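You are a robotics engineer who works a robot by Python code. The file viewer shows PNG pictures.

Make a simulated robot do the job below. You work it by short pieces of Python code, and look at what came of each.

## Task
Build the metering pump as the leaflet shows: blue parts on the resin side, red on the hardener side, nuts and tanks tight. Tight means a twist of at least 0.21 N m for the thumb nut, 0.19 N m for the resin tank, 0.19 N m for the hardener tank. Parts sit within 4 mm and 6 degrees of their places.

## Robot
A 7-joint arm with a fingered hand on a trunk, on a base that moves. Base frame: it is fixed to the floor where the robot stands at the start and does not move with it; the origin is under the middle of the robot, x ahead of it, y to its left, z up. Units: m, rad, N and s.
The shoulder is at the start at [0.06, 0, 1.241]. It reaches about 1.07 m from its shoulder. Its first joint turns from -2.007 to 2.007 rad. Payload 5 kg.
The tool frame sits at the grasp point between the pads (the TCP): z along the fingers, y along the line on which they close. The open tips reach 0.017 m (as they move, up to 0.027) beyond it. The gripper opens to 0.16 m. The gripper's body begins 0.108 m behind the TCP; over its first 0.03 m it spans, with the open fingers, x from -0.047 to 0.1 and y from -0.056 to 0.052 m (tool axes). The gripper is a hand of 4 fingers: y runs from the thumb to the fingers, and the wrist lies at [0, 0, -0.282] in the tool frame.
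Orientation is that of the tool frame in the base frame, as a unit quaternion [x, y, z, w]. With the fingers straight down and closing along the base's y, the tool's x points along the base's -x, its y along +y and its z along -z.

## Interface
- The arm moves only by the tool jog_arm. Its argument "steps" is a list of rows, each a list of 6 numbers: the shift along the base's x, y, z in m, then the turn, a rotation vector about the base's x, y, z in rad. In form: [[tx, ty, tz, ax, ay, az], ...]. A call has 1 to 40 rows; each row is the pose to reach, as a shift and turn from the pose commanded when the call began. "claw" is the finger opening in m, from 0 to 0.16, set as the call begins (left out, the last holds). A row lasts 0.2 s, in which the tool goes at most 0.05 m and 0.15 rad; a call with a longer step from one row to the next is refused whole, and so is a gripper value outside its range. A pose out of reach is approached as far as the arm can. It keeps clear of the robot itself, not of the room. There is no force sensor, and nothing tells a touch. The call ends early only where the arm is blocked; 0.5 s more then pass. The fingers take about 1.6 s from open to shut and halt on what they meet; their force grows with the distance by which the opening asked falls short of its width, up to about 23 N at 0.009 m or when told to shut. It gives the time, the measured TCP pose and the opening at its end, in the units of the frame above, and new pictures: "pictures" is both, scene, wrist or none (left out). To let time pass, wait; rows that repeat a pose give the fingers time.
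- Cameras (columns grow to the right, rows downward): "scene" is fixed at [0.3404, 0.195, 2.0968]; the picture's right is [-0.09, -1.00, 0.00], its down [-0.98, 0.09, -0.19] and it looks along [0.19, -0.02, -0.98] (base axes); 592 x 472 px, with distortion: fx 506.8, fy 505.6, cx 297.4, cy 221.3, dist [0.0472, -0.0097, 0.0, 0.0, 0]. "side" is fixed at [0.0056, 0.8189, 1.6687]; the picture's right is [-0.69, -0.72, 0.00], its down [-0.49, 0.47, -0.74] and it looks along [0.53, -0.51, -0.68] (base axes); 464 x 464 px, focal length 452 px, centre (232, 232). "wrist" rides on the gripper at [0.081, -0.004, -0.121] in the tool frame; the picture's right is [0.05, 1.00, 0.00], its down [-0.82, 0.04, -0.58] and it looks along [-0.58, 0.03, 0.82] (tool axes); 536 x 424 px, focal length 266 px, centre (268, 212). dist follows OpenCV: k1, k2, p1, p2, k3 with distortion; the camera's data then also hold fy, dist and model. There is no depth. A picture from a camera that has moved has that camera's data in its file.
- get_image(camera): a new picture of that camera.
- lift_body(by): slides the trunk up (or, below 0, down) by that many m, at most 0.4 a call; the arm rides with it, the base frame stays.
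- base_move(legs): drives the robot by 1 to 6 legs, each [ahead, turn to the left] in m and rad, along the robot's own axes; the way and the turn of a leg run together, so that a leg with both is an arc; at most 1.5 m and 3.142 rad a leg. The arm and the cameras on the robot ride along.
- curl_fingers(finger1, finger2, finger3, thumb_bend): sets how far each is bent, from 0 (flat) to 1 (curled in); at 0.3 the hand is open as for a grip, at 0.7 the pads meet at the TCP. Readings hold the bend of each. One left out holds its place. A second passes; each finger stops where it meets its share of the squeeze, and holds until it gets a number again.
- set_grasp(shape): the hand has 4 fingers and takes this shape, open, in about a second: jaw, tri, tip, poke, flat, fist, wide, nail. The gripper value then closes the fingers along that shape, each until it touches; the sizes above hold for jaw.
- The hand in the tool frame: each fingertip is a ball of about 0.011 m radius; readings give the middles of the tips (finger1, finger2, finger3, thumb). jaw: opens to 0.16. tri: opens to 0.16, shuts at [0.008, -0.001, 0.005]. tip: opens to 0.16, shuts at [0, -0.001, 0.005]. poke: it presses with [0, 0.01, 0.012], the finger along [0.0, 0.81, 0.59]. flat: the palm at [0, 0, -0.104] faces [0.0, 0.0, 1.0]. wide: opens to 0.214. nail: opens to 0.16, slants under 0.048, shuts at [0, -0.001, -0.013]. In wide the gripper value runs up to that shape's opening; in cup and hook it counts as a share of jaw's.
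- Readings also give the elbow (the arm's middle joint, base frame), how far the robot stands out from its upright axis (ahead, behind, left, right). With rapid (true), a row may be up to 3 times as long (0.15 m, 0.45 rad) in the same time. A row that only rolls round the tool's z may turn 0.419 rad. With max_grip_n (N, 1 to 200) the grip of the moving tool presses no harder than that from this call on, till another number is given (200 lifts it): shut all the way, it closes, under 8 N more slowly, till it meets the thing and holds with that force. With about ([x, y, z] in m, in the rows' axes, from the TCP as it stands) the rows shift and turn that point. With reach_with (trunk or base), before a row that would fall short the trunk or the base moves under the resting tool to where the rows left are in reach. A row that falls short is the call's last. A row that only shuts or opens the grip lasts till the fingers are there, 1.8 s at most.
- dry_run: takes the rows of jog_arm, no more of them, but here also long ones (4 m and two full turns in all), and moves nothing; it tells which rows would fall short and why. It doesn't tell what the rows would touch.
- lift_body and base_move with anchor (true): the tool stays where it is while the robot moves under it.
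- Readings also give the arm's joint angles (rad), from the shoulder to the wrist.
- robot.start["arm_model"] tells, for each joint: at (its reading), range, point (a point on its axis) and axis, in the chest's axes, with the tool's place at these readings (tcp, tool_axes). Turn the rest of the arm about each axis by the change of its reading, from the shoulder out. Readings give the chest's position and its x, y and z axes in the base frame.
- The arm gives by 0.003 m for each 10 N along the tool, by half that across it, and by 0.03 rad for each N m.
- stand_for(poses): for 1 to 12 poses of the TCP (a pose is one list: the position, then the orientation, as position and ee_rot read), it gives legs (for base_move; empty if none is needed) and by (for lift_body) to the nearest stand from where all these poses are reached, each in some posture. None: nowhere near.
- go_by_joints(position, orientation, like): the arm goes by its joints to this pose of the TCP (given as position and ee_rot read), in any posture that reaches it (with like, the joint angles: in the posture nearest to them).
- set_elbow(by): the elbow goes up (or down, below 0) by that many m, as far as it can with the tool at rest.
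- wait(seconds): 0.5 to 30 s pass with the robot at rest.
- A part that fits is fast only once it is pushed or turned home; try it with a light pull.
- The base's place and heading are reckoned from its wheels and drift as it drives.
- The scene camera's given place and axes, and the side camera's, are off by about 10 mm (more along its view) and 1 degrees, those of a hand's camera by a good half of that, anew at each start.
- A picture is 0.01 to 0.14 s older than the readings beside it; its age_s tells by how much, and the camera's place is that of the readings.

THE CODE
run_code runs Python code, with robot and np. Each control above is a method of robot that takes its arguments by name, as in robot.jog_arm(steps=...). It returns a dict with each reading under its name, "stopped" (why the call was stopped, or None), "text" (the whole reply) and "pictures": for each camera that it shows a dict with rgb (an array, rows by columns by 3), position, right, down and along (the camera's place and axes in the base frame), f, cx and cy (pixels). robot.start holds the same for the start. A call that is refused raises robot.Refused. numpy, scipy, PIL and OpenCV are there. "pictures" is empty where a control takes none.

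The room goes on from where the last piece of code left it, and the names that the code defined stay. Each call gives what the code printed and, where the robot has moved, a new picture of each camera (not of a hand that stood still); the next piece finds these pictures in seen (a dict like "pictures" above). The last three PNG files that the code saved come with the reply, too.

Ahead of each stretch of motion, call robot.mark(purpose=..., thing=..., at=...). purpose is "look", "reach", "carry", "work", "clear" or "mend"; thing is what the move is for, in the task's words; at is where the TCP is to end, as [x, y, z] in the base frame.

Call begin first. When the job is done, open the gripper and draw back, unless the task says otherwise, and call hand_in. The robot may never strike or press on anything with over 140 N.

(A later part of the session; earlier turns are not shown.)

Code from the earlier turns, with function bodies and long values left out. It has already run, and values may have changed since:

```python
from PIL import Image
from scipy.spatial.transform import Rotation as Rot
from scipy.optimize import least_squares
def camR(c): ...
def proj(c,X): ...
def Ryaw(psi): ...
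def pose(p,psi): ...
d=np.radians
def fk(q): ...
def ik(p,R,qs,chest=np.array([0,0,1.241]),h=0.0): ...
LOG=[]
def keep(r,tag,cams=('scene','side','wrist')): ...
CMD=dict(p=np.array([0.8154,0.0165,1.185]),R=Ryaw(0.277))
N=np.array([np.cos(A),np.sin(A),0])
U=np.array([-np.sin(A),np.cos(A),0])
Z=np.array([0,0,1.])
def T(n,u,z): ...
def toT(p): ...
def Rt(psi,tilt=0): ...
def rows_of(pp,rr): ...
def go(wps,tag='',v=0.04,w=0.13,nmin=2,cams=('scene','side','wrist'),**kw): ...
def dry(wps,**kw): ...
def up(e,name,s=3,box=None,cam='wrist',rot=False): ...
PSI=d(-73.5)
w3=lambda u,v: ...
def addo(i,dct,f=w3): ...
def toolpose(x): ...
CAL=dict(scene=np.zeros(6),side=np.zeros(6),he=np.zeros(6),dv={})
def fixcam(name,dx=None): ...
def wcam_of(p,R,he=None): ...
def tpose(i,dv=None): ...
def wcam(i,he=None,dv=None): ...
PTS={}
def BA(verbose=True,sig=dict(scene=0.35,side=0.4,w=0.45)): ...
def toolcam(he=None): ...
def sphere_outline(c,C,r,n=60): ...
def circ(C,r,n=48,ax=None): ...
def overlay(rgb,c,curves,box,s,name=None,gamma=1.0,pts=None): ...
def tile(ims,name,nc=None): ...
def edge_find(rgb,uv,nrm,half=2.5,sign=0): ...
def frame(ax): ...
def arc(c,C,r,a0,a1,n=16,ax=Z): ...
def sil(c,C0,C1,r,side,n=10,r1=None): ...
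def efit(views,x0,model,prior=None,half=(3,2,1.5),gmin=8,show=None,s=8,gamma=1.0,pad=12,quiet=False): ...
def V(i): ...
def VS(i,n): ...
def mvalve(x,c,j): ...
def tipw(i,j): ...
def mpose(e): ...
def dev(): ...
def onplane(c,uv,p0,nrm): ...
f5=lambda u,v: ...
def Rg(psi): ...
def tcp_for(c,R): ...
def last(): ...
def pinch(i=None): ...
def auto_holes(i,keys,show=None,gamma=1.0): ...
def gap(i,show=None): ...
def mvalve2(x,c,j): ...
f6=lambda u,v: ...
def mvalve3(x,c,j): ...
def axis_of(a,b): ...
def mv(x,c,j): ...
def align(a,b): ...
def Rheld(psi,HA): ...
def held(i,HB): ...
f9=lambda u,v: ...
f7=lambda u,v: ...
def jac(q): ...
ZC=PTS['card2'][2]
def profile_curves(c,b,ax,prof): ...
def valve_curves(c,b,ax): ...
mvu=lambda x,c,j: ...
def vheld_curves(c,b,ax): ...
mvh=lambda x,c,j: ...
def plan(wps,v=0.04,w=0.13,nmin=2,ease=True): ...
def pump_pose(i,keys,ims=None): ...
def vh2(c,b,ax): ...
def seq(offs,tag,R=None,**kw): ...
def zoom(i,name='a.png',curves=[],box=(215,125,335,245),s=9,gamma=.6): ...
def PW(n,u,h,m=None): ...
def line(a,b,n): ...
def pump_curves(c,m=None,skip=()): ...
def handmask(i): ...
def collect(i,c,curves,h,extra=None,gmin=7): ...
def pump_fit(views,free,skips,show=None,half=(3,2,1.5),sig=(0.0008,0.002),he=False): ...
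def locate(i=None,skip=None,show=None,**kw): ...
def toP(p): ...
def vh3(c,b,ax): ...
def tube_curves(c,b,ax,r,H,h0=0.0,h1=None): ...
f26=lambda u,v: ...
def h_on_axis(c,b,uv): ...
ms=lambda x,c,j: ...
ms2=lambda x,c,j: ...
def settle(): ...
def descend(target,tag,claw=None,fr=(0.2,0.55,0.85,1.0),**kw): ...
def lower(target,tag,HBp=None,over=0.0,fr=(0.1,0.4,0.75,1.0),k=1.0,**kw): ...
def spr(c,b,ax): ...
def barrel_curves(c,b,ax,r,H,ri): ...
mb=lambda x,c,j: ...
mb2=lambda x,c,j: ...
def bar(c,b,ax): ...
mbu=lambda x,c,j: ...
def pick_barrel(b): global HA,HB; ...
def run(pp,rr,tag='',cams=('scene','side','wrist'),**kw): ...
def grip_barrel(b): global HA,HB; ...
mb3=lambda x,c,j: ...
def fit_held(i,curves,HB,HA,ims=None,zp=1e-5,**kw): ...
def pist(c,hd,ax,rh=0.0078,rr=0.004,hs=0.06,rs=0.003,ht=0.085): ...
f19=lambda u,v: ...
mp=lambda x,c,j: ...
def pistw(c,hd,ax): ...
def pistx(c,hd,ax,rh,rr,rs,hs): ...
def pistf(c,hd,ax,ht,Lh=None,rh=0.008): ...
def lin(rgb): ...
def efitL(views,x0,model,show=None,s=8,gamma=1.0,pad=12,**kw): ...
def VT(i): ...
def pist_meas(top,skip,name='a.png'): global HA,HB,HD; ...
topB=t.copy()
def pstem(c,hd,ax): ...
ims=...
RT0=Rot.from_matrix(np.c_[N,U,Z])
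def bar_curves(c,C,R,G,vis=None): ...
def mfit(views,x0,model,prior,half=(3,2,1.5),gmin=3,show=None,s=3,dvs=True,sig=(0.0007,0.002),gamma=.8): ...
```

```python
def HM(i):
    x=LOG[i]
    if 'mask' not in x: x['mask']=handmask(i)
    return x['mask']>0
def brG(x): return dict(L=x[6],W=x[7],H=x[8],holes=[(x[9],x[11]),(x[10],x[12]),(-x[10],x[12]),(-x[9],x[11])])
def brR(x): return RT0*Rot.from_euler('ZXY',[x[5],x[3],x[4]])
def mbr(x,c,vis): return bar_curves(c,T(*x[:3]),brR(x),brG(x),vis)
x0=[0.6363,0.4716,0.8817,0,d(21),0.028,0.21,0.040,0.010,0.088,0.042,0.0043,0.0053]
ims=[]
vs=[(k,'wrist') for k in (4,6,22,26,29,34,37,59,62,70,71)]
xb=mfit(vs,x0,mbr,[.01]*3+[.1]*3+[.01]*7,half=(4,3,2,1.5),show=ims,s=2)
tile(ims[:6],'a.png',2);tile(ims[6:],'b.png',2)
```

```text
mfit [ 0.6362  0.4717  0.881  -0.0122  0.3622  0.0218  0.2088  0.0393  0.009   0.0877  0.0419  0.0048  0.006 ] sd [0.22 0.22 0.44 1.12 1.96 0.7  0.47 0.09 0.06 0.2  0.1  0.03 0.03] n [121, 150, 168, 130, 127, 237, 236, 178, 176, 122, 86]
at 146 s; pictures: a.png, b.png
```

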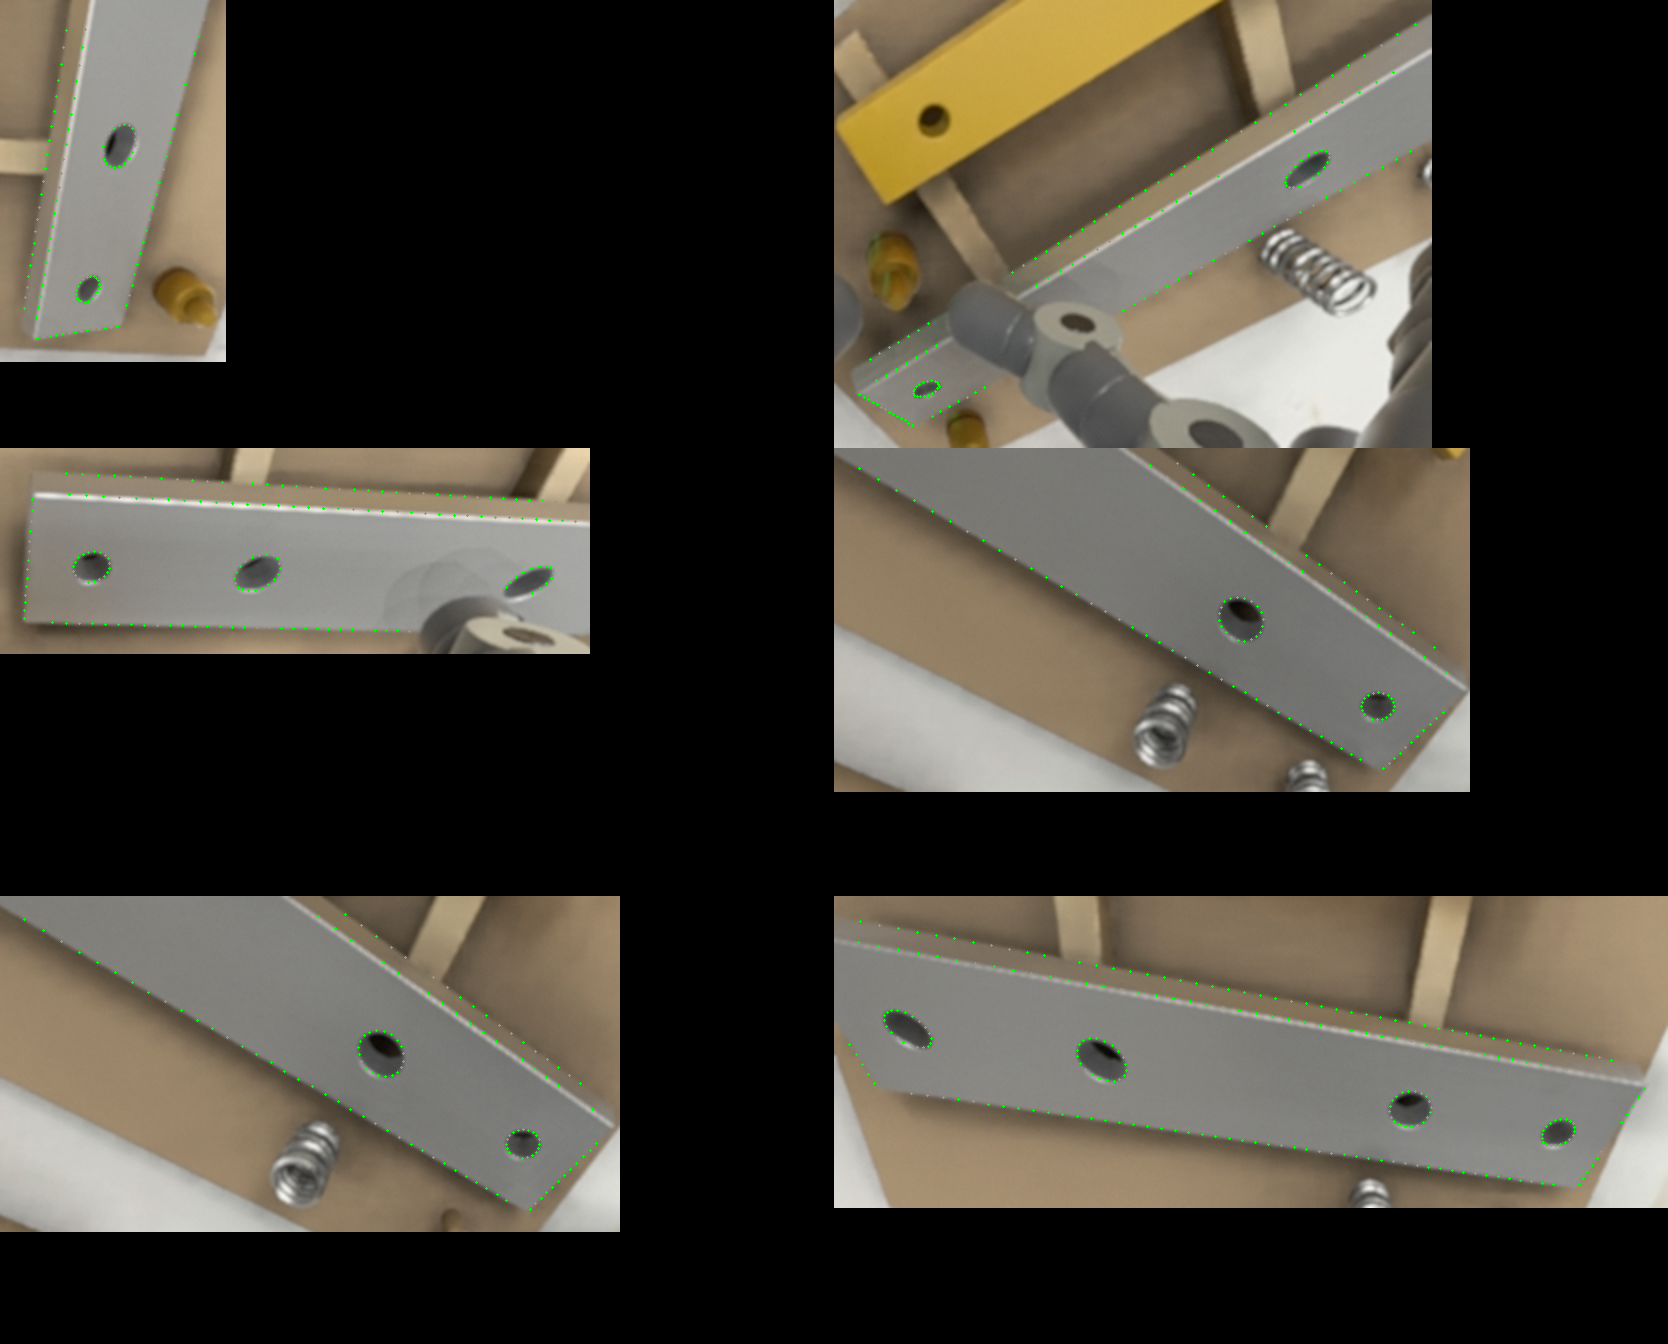

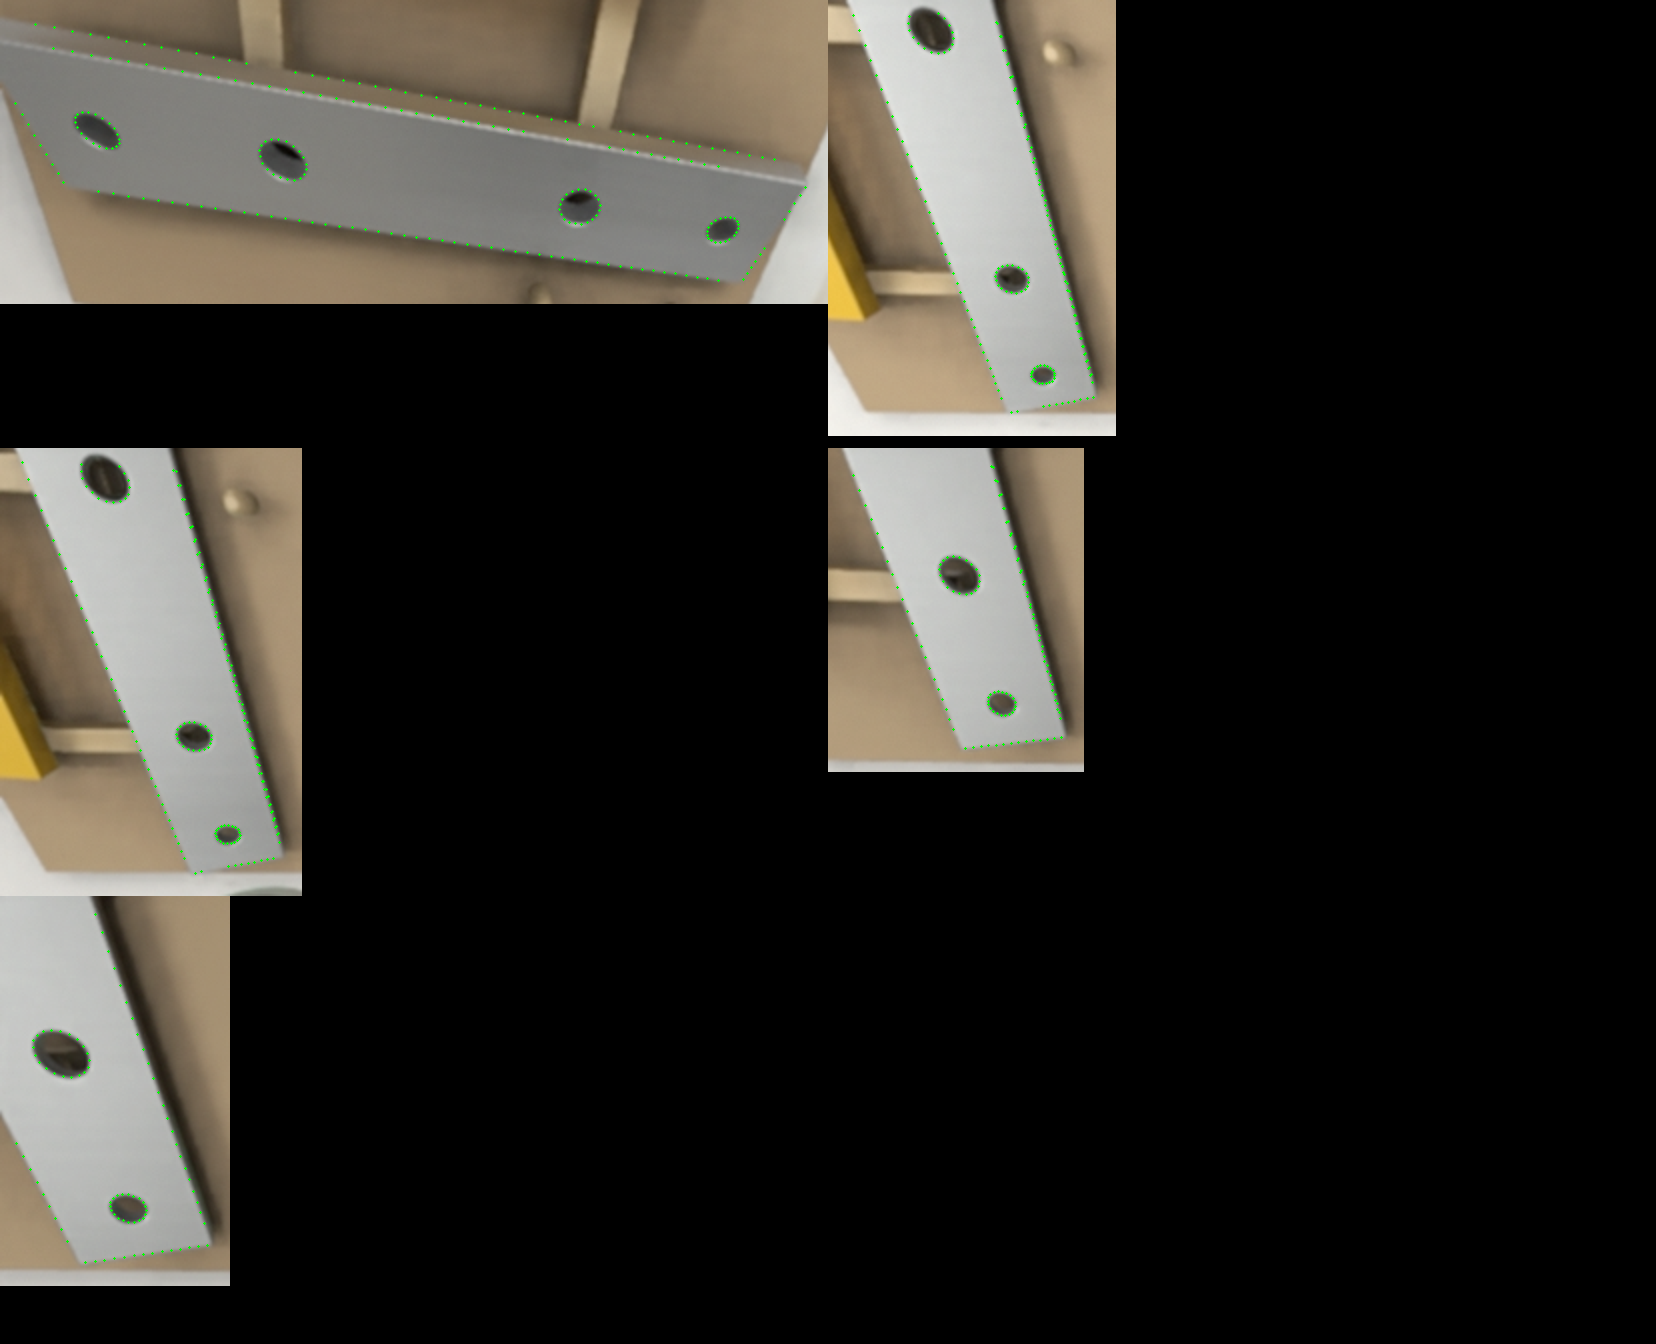

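```python
BRG=dict(L=0.21,W=0.040,H=0.010,holes=[(0.088,0.0047),(0.042,0.006),(-0.042,0.006),(-0.088,0.0047)])
CB=T(*xb[:3]);RB=brR(xb)
ims=[]
for k,u in ((6,-0.042),(6,0.042),(7,0.042),(11,0.042),(14,0.042),(4,-0.042),(20,-0.042),(71,-0.042),(60,-0.042),(60,0.042),(61,0.042),(72,-0.042)):
    c=wcam(k);uv=proj(c,CB+RB.apply([0,u,-0.01]));box=(uv[0]-48,uv[1]-48,uv[0]+48,uv[1]+48)
    ims.append(overlay(LOG[k]['pics']['wrist']['rgb'],c,[],box,5,gamma=.55))
tile(ims,'a.png',4)
im=Image.fromarray(LOG[78]['pics']['side']['rgb']).crop((90,320,190,420)).resize((1000,1000),Image.BICUBIC);im.save('b.png')
```

```text
at 146 s; pictures: a.png, b.png
```

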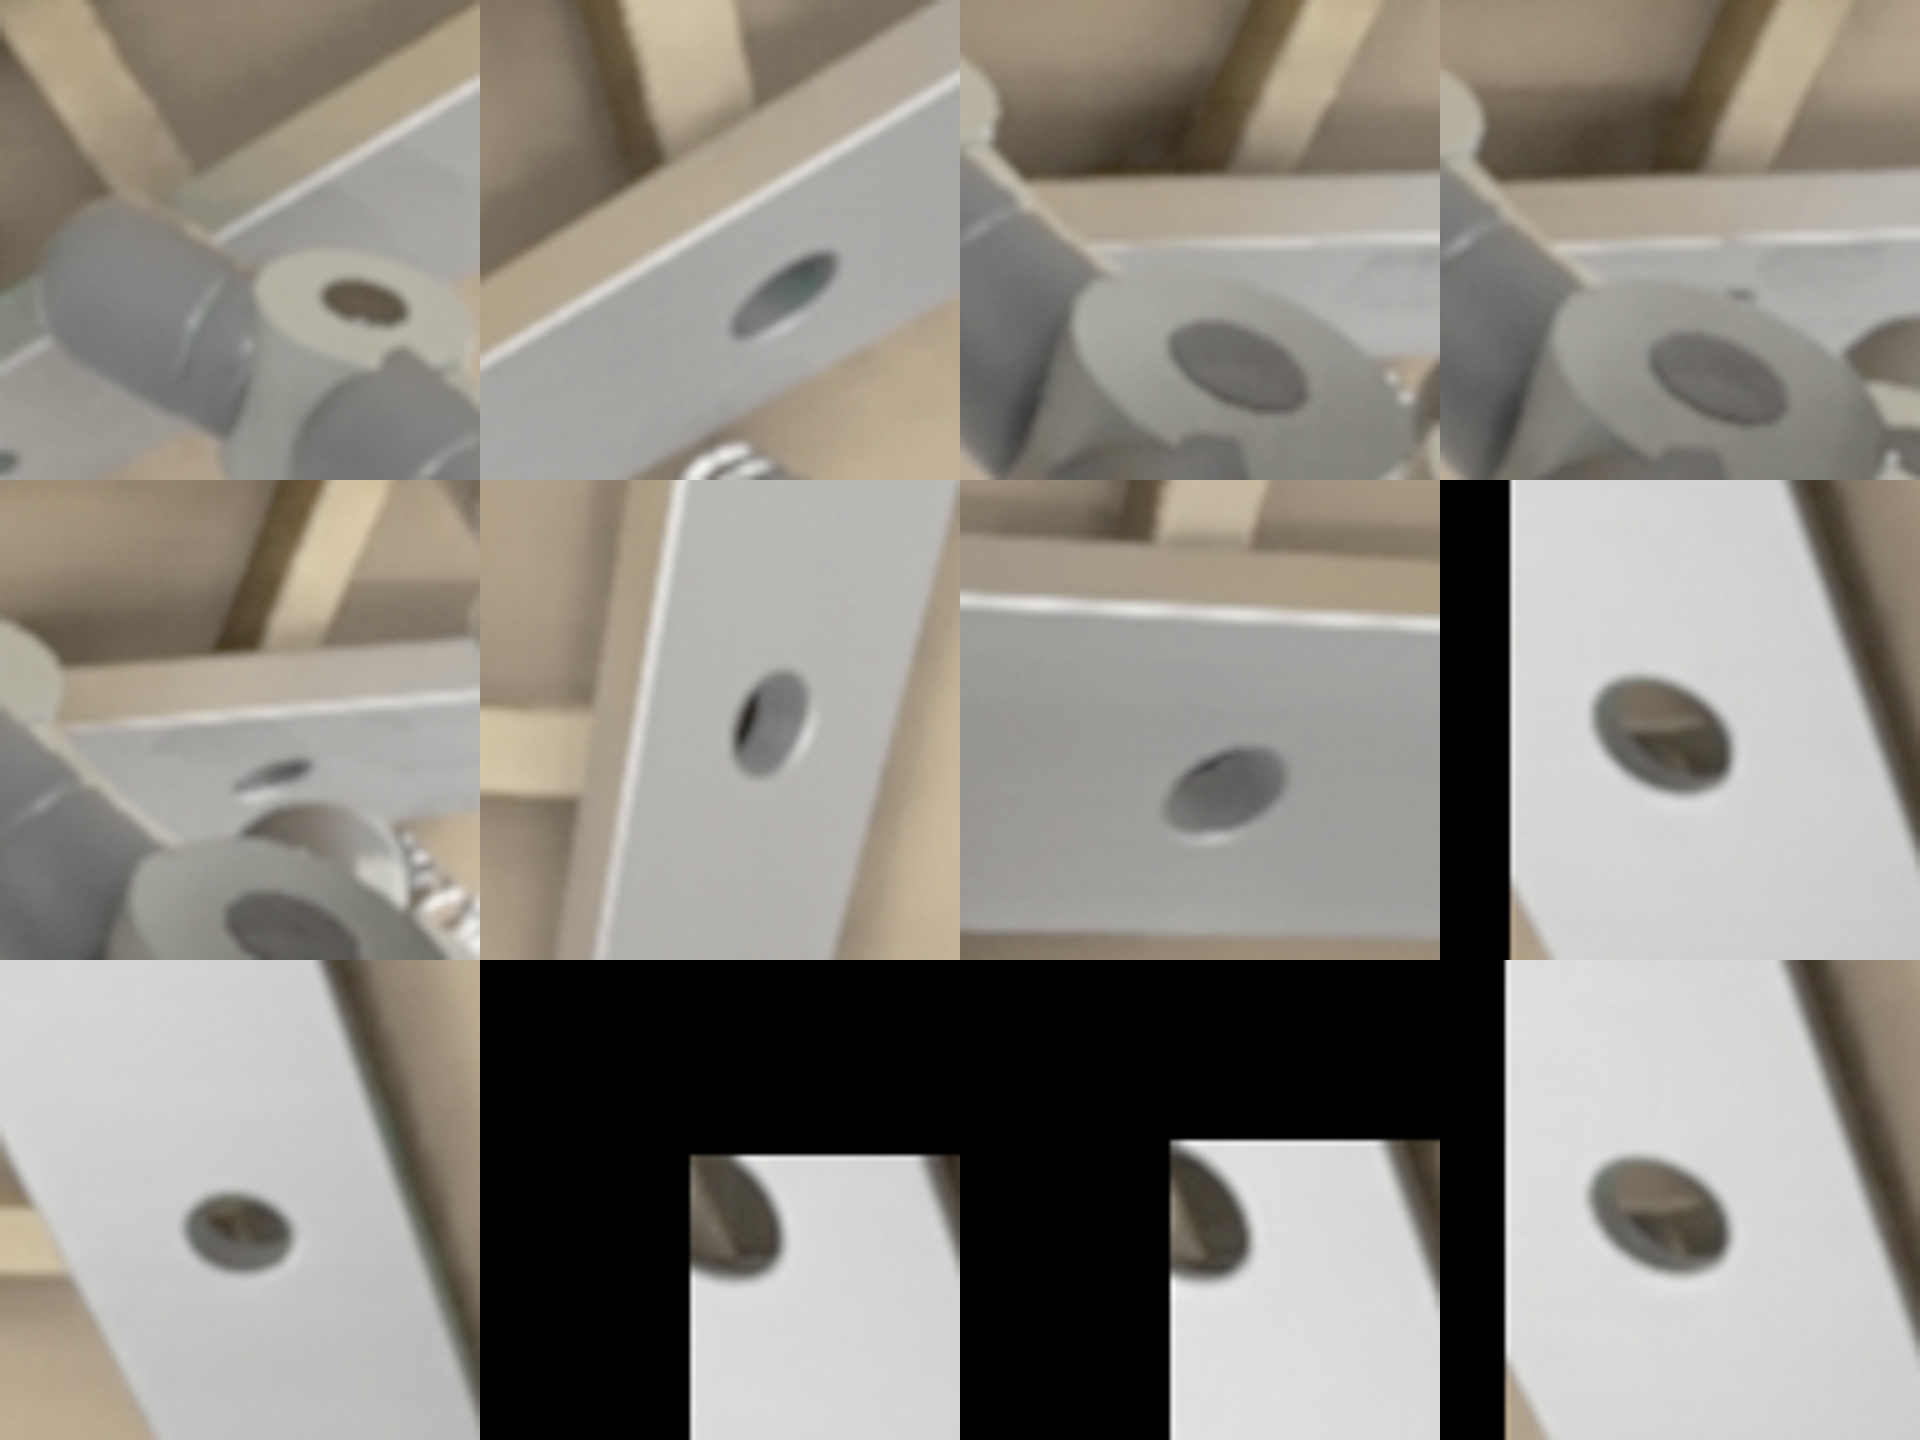

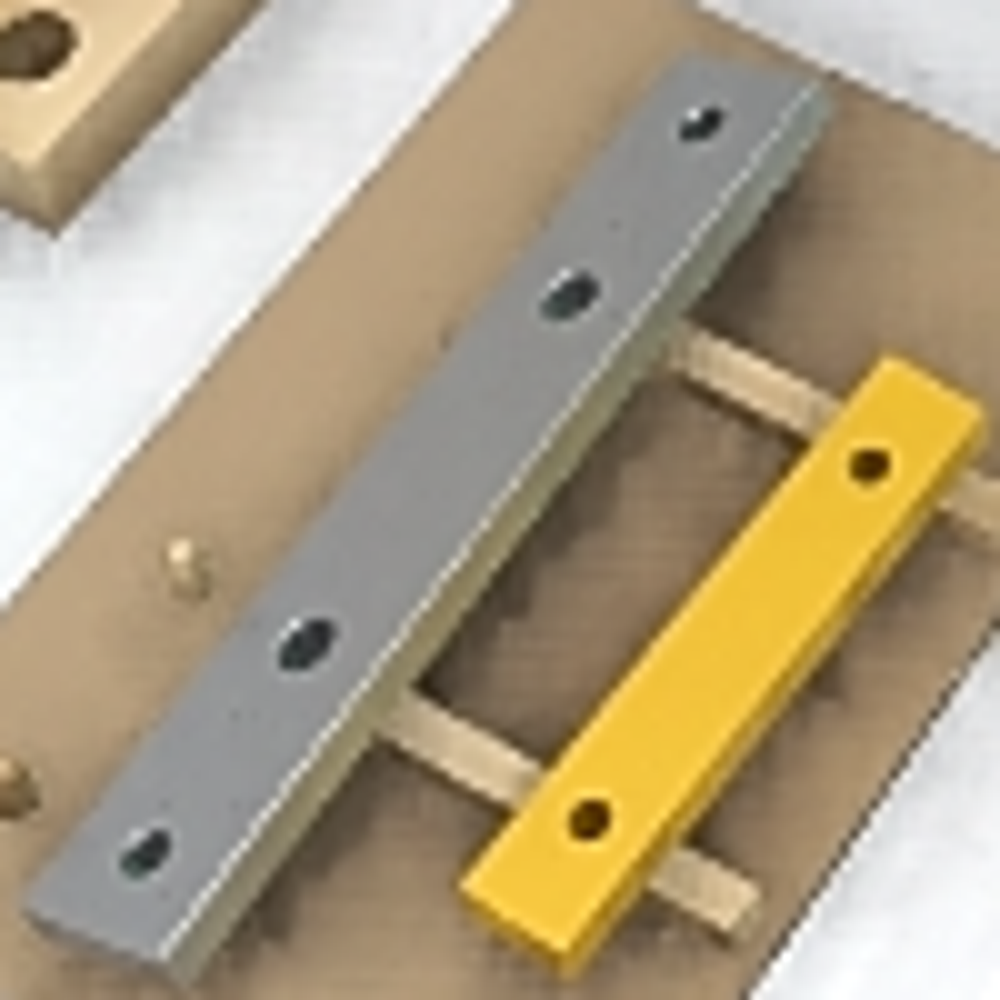

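```python
def ykG(x): return dict(L=x[6],W=x[7],H=x[8],holes=[(x[9],x[10]),(-x[9],x[10])])
def myk(x,c,vis): return bar_curves(c,T(*x[:3]),brR(x),ykG(x),vis)
ims=[]
xy=mfit([(k,'wrist') for k in (4,5,6,7,10,11,14,59,62)],[0.5641,0.4753,0.8853,0,0,-0.04,0.128,0.024,0.012,0.042,0.004],myk,[.01]*3+[.02]*3+[.01]*5,half=(4,3,2,1.5),show=ims,s=2)
tile(ims,'a.png',3)
def dowel(c,x,vis=None):
    u1,u2,w,zt,n0,yaw=x;out={}
    for j,u in enumerate((u1,u2)):
        def P(n,du,z): return T(n,u+du+yaw*(n-0.59),z)
        ns=np.linspace(0.581,0.607,10);ns2=np.linspace(n0+0.001,0.546,4)
        for s in (-1,1):
            out['t%d%d'%(j,s)]=np.array([P(n,s*w/2,zt) for n in np.r_[ns2,ns]])
        out['e%d'%j]=np.array([P(n0,du,zt) for du in np.linspace(-w*.4,w*.4,5)])
    return out
ims=[]
xd=mfit([(k,'wrist') for k in (4,6,10,14,19,22,34,37,59)],[0.4233,0.520,0.010,0.873,0.537,0.0],lambda x,c,v:dowel(c,x),[.01]*5+[.03],half=(4,3,2),show=ims,s=2)
tile(ims,'b.png',3)
```

```text
mfit [ 0.5642  0.4755  0.8847 -0.0028 -0.024  -0.0451  0.1279  0.0237  0.0112  0.0422  0.0041] sd [0.26 0.35 0.54 2.11 2.95 1.02 0.52 0.1  0.12 0.19 0.03] n [69, 73, 139, 204, 215, 210, 191, 58, 29]
mfit [0.4237 0.5197 0.0095 0.8729 0.5362 0.0127] sd [0.25 0.48 0.07 0.72 0.37 1.67] n [33, 37, 50, 33, 16, 16, 5, 6, 21]
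at 146 s; pictures: a.png, b.png
```

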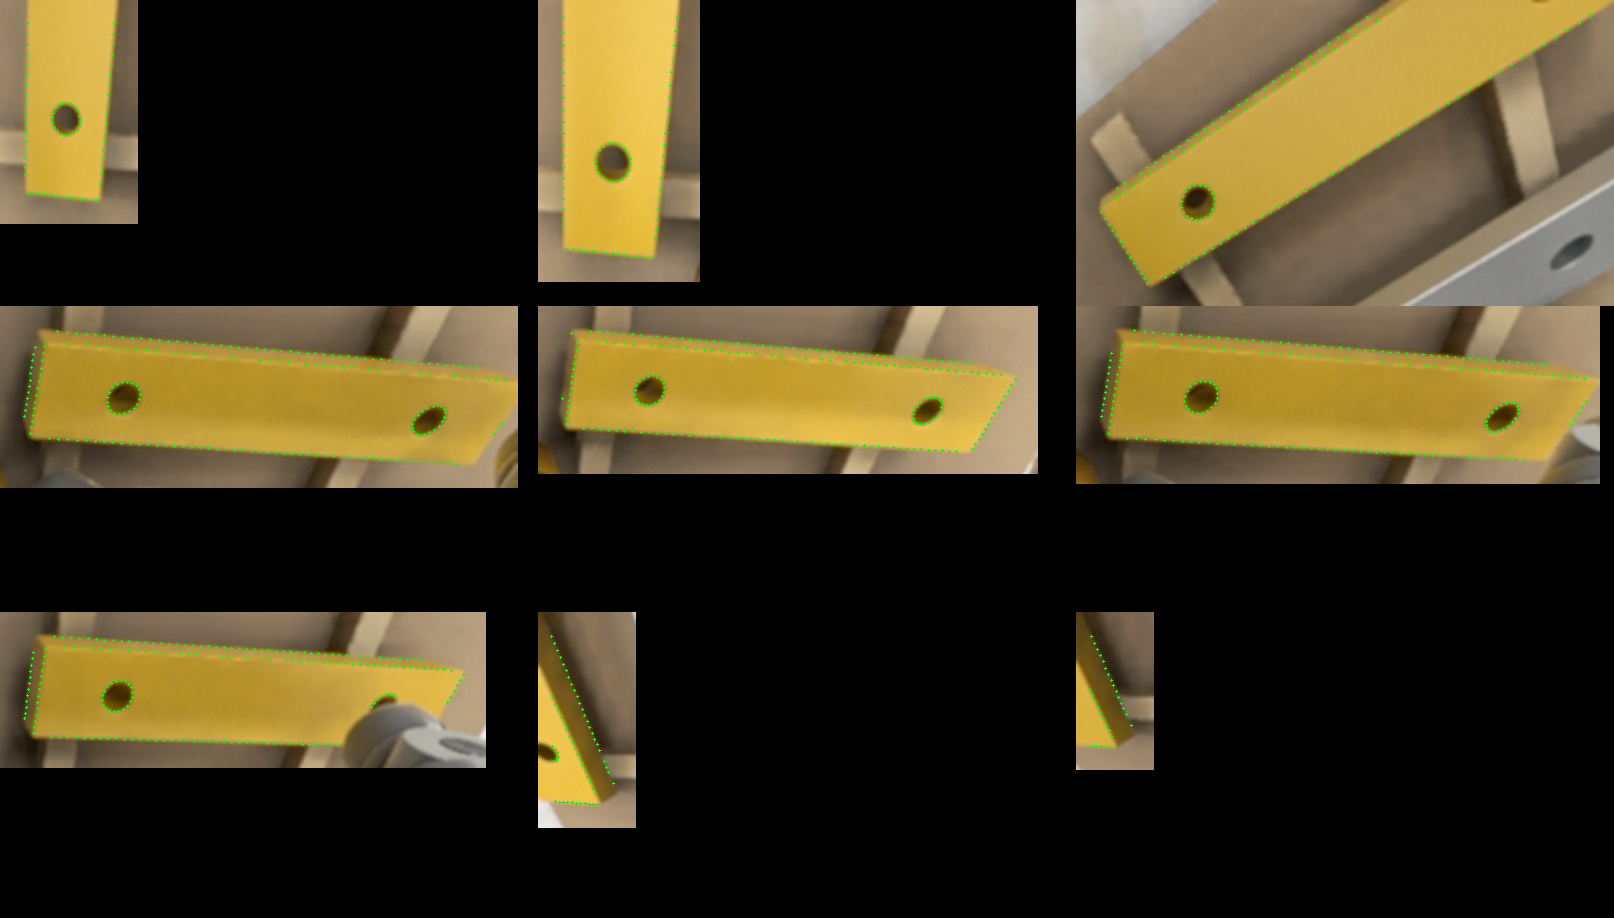

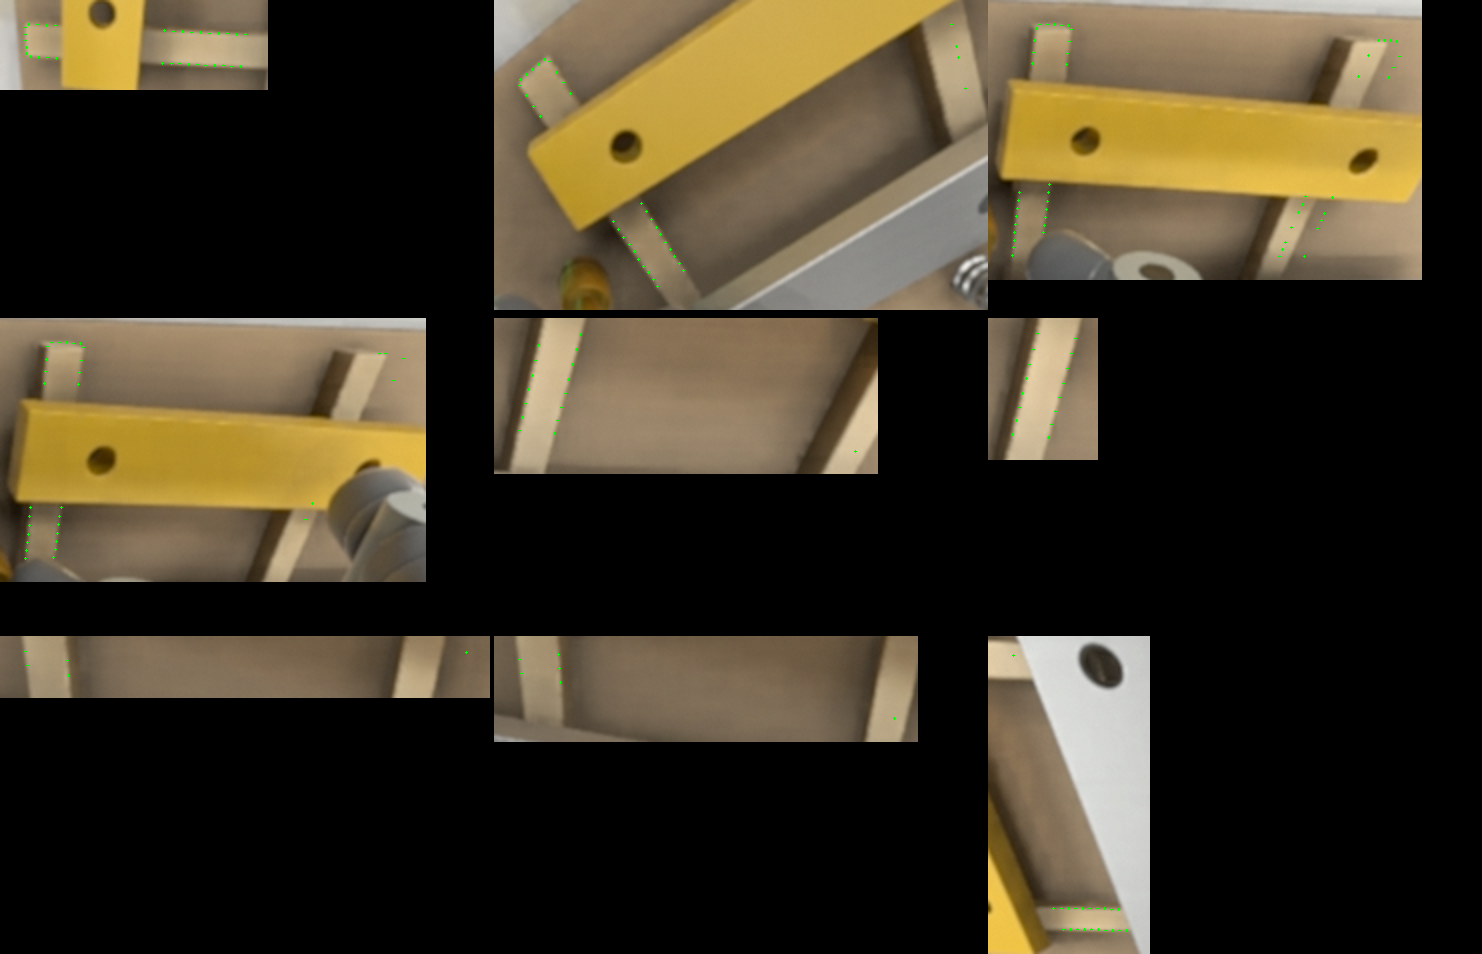

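```python
xd=mfit([(k,'wrist') for k in (4,6,10,14,19,22,34,37,59)],[0.4237,0.514,0.0095,0.873,0.5365,0.012],lambda x,c,v:dowel(c,x),[.01]*5+[.03],half=(4,3,2))
u1,u2,w,zt,n0,yaw=xd
def dbox(u,ne):
    P=lambda n,du,z:T(n,u+du+yaw*(n-0.59),z);ln=lambda a,b:a+np.linspace(0,1,16)[:,None]*(b-a)
    return [np.vstack([ln(P(ne-0.015,s*w/2,zt),P(ne,s*w/2,zt)) for s in (-1,1)]+[ln(P(ne,-w/2,zt),P(ne,w/2,zt))]),np.vstack([ln(P(ne,s*w/2,zt),P(ne,s*w/2,ZC)) for s in (-1,1)])]
ims=[];ims2=[]
for k,uu,du in ((71,-0.042,u1),(70,-0.042,u1),(60,-0.042,u1),(59,0.042,u2),(62,0.042,u2),(35,0.042,u2)):
    c=wcam(k);uv=proj(c,CB+RB.apply([0,uu,0]));box=(uv[0]-20,uv[1]-20,uv[0]+20,uv[1]+20)
    rgb=np.clip(LOG[k]['pics']['wrist']['rgb']*2.0,0,255).astype(np.uint8)
    hb=circ(CB+RB.apply([0,uu,-0.01]),0.006,ax=RB.apply(Z))
    ims.append(overlay(rgb,c,dbox(du,0.630)+[hb],box,8));ims2.append(overlay(rgb,c,[],box,8))
tile(ims+ims2,'a.png',6)
```

```text
mfit [0.4236 0.5134 0.0094 0.8732 0.5363 0.0126] sd [0.24 0.43 0.06 0.7  0.37 1.51] n [33, 51, 61, 57, 23, 20, 20, 22, 26]
at 146 s; pictures: a.png
```

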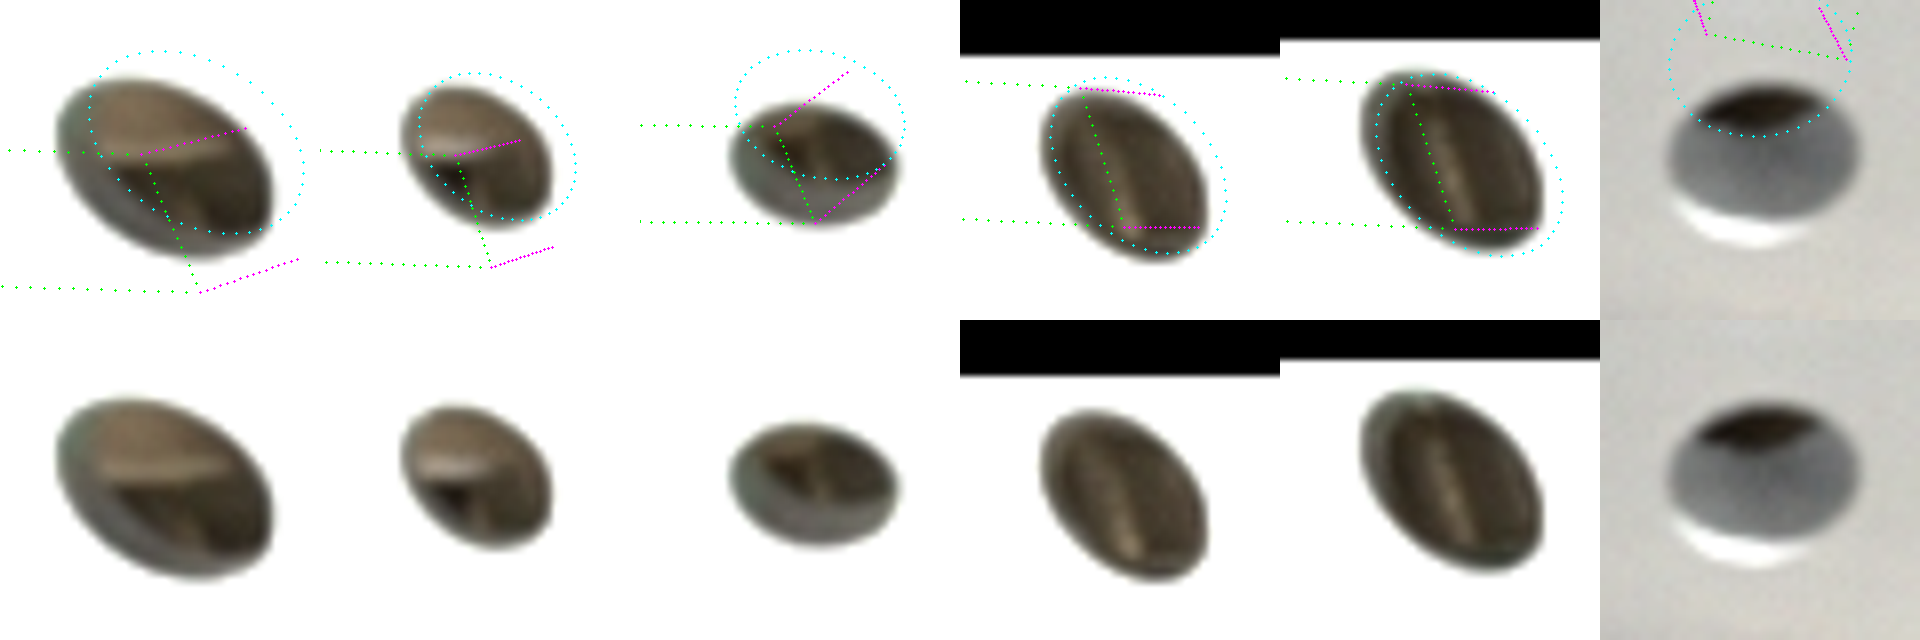

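```python
seenw={}
for k,e in enumerate(LOG):
    r=e['r']
    if 'fingertips' in r:
        w=round(r['width'],3)
        if w not in seenw: seenw[w]=(k,r['shape'],r['fingertips'],r['bend'])
for w in sorted(seenw): print(w,seenw[w])
print(robot.start['text'][:1500])
```

```text
0.0 (9, 'tip', [[0.0298, 0.0948, 0.0041], [-0.0002, 0.0095, 0.0062], [-0.0292, 0.095, 0.0043], [0.0011, -0.009, 0.0031]], [0.27, 0.71, 0.27, 0.7])
0.006 (72, 'tip', [[0.0305, 0.1136, -0.0055], [-0.0002, 0.0134, 0.0053], [-0.0301, 0.1137, -0.0058], [0.0002, -0.0145, 0.0042]], [0.11, 0.69, 0.12, 0.68])
0.007 (61, 'tip', [[0.0297, 0.121, -0.0118], [0.0, 0.0119, 0.0059], [-0.0298, 0.121, -0.0121], [0.0, -0.0169, 0.0036]], [0.05, 0.69, 0.05, 0.67])
0.009 (29, 'tip', [[0.0296, 0.0971, 0.0043], [-0.0002, 0.0154, 0.0053], [-0.0295, 0.0969, 0.0033], [0.0006, -0.0175, 0.0036]], [0.25, 0.68, 0.25, 0.68])
0.011 (28, 'tip', [[0.0299, 0.1176, -0.0089], [-0.0002, 0.0154, 0.0053], [-0.0309, 0.1165, -0.0078], [0.0006, -0.0175, 0.0036]], [0.07, 0.68, 0.09, 0.67])
0.013 (13, 'tip', [[0.0302, 0.1157, -0.0073], [-0.0009, 0.0161, 0.0059], [-0.0301, 0.12, -0.0103], [0.0003, -0.0184, 0.0032]], [0.08, 0.68, 0.06, 0.67])
0.015 (8, 'tip', [[0.0295, 0.1247, -0.0147], [-0.0002, 0.0188, 0.0058], [-0.03, 0.1253, -0.0152], [-0.0003, -0.0182, 0.0039]], [0.02, 0.66, 0.01, 0.67])
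0.017 (70, 'tip', [[0.0302, 0.1238, -0.0148], [0.0003, 0.0191, 0.0058], [-0.0292, 0.1248, -0.0153], [0.0002, -0.0211, 0.0045]], [0.01, 0.66, 0.01, 0.66])
0.019 (60, 'tip', [[0.0299, 0.1249, -0.0158], [-0.0002, 0.0191, 0.0056], [-0.03, 0.1255, -0.0155], [0.0, -0.0214, 0.0042]], [0.02, 0.66, 0.02, 0.65])
0.021 (12, 'tip', [[0.0297, 0.1225, -0.0122], [-0.0003, 0.0196, 0.0071], [-0.0303, 0.1255, -0.0143], [0.0004, -0.0242, 0.004]], [0.03, 0.65, 0.01, 0.64])
0.023 (69, 'tip', [[0.0299, 0.1202, -0.0104], [-0.0006, 0.0223, 0.0074], [-0.0301, 0.1216, -0.0133], [0.0002, -0.0235, 0.0037]], [0.04, 0.64, 0.03, 0.64])
0.024 (6, 'tip', [[0.0295, 0.1247, -0.0147], [0.0002, 0.0219, 0.0062], [-0.03, 0.1253, -0.0152], [-0.0001, -0.0248, 0.0035]], [0.02, 0.64, 0.01, 0.64])
0.025 (18, 'tip', [[0.0301, 0.1225, -0.0136], [-0.0003, 0.0228, 0.0073], [-0.03, 0.1233, -0.0137], [0.0006, -0.0265, 0.004]], [0.03, 0.63, 0.03, 0.64])
0.026 (7, 'tip', [[0.0295, 0.1247, -0.0147], [0.0002, 0.0207, 0.005], [-0.03, 0.1253, -0.0152], [-0.0001, -0.0248, 0.0035]], [0.02, 0.66, 0.01, 0.64])
0.027 (40, 'tip', [[0.0304, 0.1239, -0.0136], [0.0007, 0.0243, 0.0054], [-0.0303, 0.1247, -0.0152], [-0.0004, -0.0261, 0.0041]], [0.02, 0.63, 0.02, 0.64])
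0.029 (5, 'tip', [[0.0302, 0.1217, -0.0128], [-0.0004, 0.0238, 0.0065], [-0.0297, 0.1219, -0.0134], [-0.0007, -0.0267, 0.0043]], [0.02, 0.64, 0.02, 0.62])
0.03 (78, 'tip', [[0.03, 0.1232, -0.0137], [0.0009, 0.0257, 0.0054], [-0.0295, 0.1228, -0.0138], [-0.0005, -0.0281, 0.0038]], [0.03, 0.63, 0.03, 0.62])
0.038 (42, 'tip', [[0.0301, 0.1221, -0.0129], [-0.0007, 0.0276, 0.0066], [-0.0294, 0.1231, -0.0124], [-0.0001, -0.0315, 0.0041]], [0.03, 0.62, 0.03, 0.61])
0.04 (52, 'tip', [[0.0304, 0.1244, -0.0156], [-0.0006, 0.0299, 0.0059], [-0.0299, 0.1257, -0.0156], [0.0006, -0.0317, 0.004]], [0.02, 0.6, 0.01, 0.6])
0.041 (43, 'tip', [[0.0302, 0.1218, -0.0119], [0.0001, 0.0309, 0.0061], [-0.03, 0.1249, -0.0143], [-0.0004, -0.034, 0.0041]], [0.03, 0.6, 0.01, 0.6])
0.043 (41, 'tip', [[0.0304, 0.1241, -0.0145], [0.0003, 0.0312, 0.006], [-0.0303, 0.1247, -0.0152], [0.0003, -0.0343, 0.0044]], [0.02, 0.59, 0.02, 0.59])
0.044 (50, 'tip', [[0.0304, 0.1244, -0.0156], [-0.0002, 0.0316, 0.0063], [-0.0306, 0.1241, -0.0142], [-0.0002, -0.0355, 0.004]], [0.02, 0.59, 0.01, 0.59])
0.055 (4, 'tip', [[0.0301, 0.1241, -0.0152], [0.0001, 0.0338, 0.0063], [-0.03, 0.1246, -0.0152], [0.0005, -0.0441, 0.0043]], [0.01, 0.58, 0.01, 0.54])
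0.16 (0, 'jaw', [[0.0301, 0.0897, 0.007], [-0.0001, 0.0895, 0.007], [-0.0296, 0.09, 0.0069], [-0.0002, -0.0917, 0.0043]], [0.3, 0.3, 0.3, 0.3])
clock: 0.0
position: [0.5171, -0.1694, 1.1844]
ee_rot: [0.0, 1.0, 0.0, 0.0]
width: 0.1599
shape: jaw
bend: [0.3, 0.3, 0.3, 0.3]
fingertips: [[0.0301, 0.0897, 0.007], [-0.0001, 0.0895, 0.007], [-0.0296, 0.09, 0.0069], [-0.0002, -0.0917, 0.0043]]
joint angles: [0.131, 0.22, -0.255, 1.833, -0.298, 1.293, -2.34]
elbow: [0.1793, -0.0248, 1.6107]
trunk travel left (down, up): [-0.85, 0.14]
robot x, y, heading: [0.0037, 0.0008, 0.001]
stands out: [0.584, 0.302, 0.345, 0.345]
chest position: [-0.0003, -0.0001, 1.2409]
chest axes: [[1.0, 0.0, 0.0], [0.0, 1.0, 0.0], [0.0, 0.0, 1.0]]
at 146 s; pictures: none, as the robot has not moved
```

```python
YKG=dict(L=0.128,W=0.024,H=0.012,holes=[(0.042,0.0041),(-0.042,0.0041)]);CY=T(*xy[:3]);RY=brR(xy)
def Rj(psi,t): return Rt(psi)*Rot.from_euler('x',t)
FB=np.array([0,0.031,0.008]);TB=np.array([0,-0.033,0.006])
R1=Rj(PSI+xb[5],d(14))
edge=CB+RB.apply([0.02,-0.0107,0]);fb=edge+0.011*RB.apply([1,0,0])*[1,1,0]/np.cos(xb[4]);fb[2]=0.875
P1=fb-R1.apply(FB)
print('TCP',toT(P1),'finger',toT(fb),'thumb in bridge frame',RB.inv().apply(P1+R1.apply(TB)-CB),'finger',RB.inv().apply(fb-CB))
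hov=P1-R1.apply([0,0,0.03])
p0=CMD['p'].copy()
wps=[(p0+U*0.06+Z*0.025,None),(hov+Z*0.07-U*0.06,Rj(PSI,d(10))),(hov-R1.apply([0,0,0.025]),R1),(hov,R1)]
dry(wps)
robot.mark(purpose='reach',thing='bridge',at=list(P1))
r=robot.set_grasp(shape='jaw');keep(r,'jaw')
e=go(wps,'bridge hover',claw=0.049,max_grip_n=8)
print(e['r']['fingertips'])
def mbr6(x,c,vis): return bar_curves(c,T(*x[:3]),brR(x),BRG,vis)
ims=[]
x=mfit([(last(),'wrist')],xb[:6],mbr6,[.005,.005,.001,.01,.01,.02],half=(4,3,2),show=ims,dvs=False)
tile(ims,'a.png')
```

```text
TCP [0.638  0.4609 0.8903] finger [0.6661 0.4615 0.875 ] thumb in bridge frame [-0.0338 -0.011  -0.0008] finger [ 0.03   -0.0108  0.0048]
11 every row is in reach
fingertips at the last pose, as now bent (base frame): [[0.595, 0.69, 0.903], [0.51, 0.632, 0.907], [0.613, 0.633, 0.902], [0.46, 0.616, 0.921]]
# 79 jaw pos [0.5901 0.365  1.0174] w 0.16 stopped None
# 80 bridge hover pos [0.4863 0.625  0.9188] w 0.0505 stopped None
   dev mm [-1.4 -0.3 -0.6] rot [ 0.0001 -0.0018  0.0035] q [-0.925, 0.908, 0.01, 1.468, -0.068, 1.091, 0.452] t 149.4
[[0.0296, 0.0357, 0.006], [-0.0008, 0.0343, 0.0057], [-0.0299, 0.0335, 0.0056], [0.0005, -0.0383, 0.0035]]
mfit [ 0.6348  0.4719  0.8809 -0.0216  0.37    0.0248] sd [0.07 0.14 0.29 2.76 8.   0.86] n [161]
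at 149 s; pictures: scene, wrist, side, a.png
```

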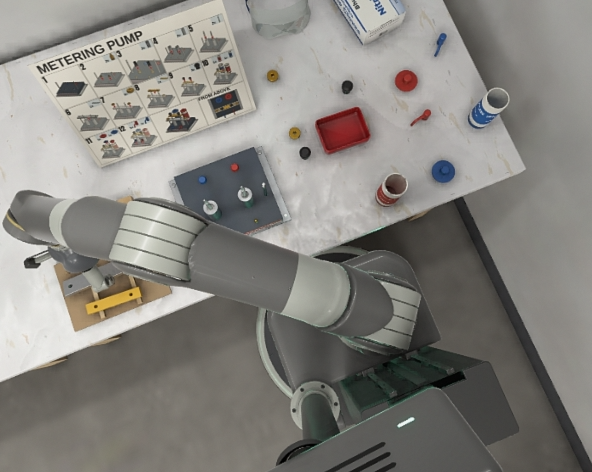

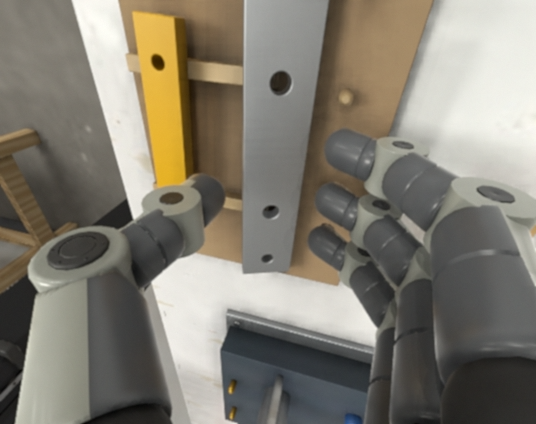

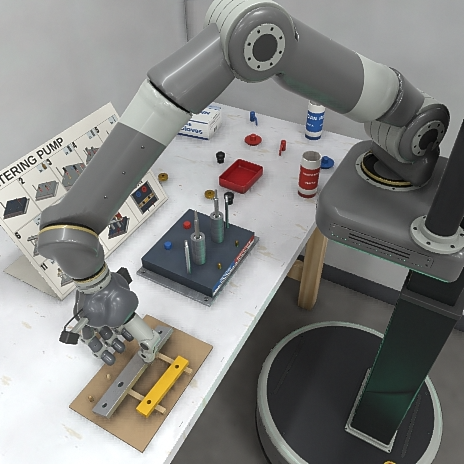

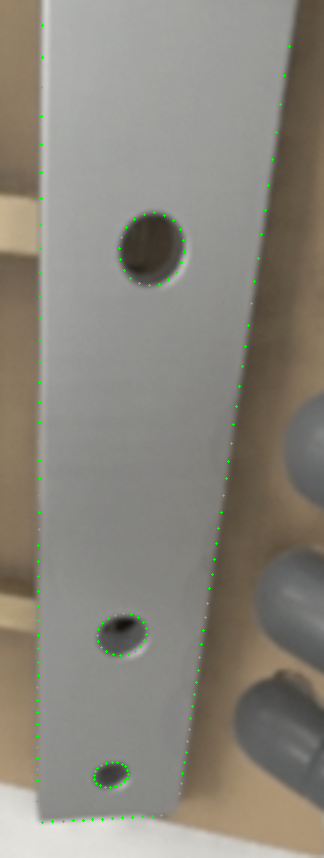

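```python
CB=T(x[0],x[1],0.881);RB=brR([0,0,0,-0.012,0.363,0.023])
R1=Rj(PSI+0.023,d(12.5))
edge=CB+RB.apply([0.02,-0.0107,0]);fb=edge+0.011*N;fb[2]=0.8745
P1=fb-R1.apply(FB)
print('TCP',toT(P1),'thumb in bridge frame',RB.inv().apply(P1+R1.apply(TB)-CB),'finger',RB.inv().apply(fb-CB))
p,Rm=tpose(last());dl=P1-p+settle()
e=seq([dl*0.3,dl*0.65,dl*0.9,dl],'bridge down',R=R1)
ims=[]
x=mfit([(last(),'wrist')],np.r_[toT(CB),-0.012,0.363,0.023],mbr6,[.005,.005,.001,.005,.005,.02],half=(4,3,2),show=ims,dvs=False)
tile(ims,'a.png')
p,Rm=tpose(last());ft=np.array(e['r']['fingertips'])+[0,0,0.002]
print(np.array([toT(p+Rm.apply(f)) for f in ft]));print(brR(x).inv().apply(p+Rm.apply(ft)-T(*x[:3])))
```

```text
TCP [0.6362 0.4609 0.889 ] thumb in bridge frame [-0.0335 -0.0111 -0.0029] finger [ 0.0301 -0.011   0.0043]
# 81 bridge down pos [0.4804 0.623  0.8917] w 0.0503 stopped None
   dev mm [0.4 0.1 2.3] rot [ 0.0032 -0.0055 -0.0028] q [-0.949, 0.937, 0.003, 1.492, -0.045, 0.998, 0.497] t 150.7
mfit [ 0.6353  0.4721  0.8804 -0.0206  0.3681  0.0224] sd [0.05 0.12 0.2  1.88 4.46 0.72] n [162]
[[0.6695 0.4915 0.876 ]
 [0.6688 0.461  0.8766]
 [0.6686 0.4314 0.8758]
 [0.5988 0.4609 0.8931]]
[[ 0.0337  0.0187  0.0087]
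 [ 0.0324 -0.0117  0.0082]
 [ 0.0322 -0.0413  0.0066]
 [-0.0388 -0.0106 -0.0016]]
at 151 s; pictures: scene, wrist, side, a.png
```

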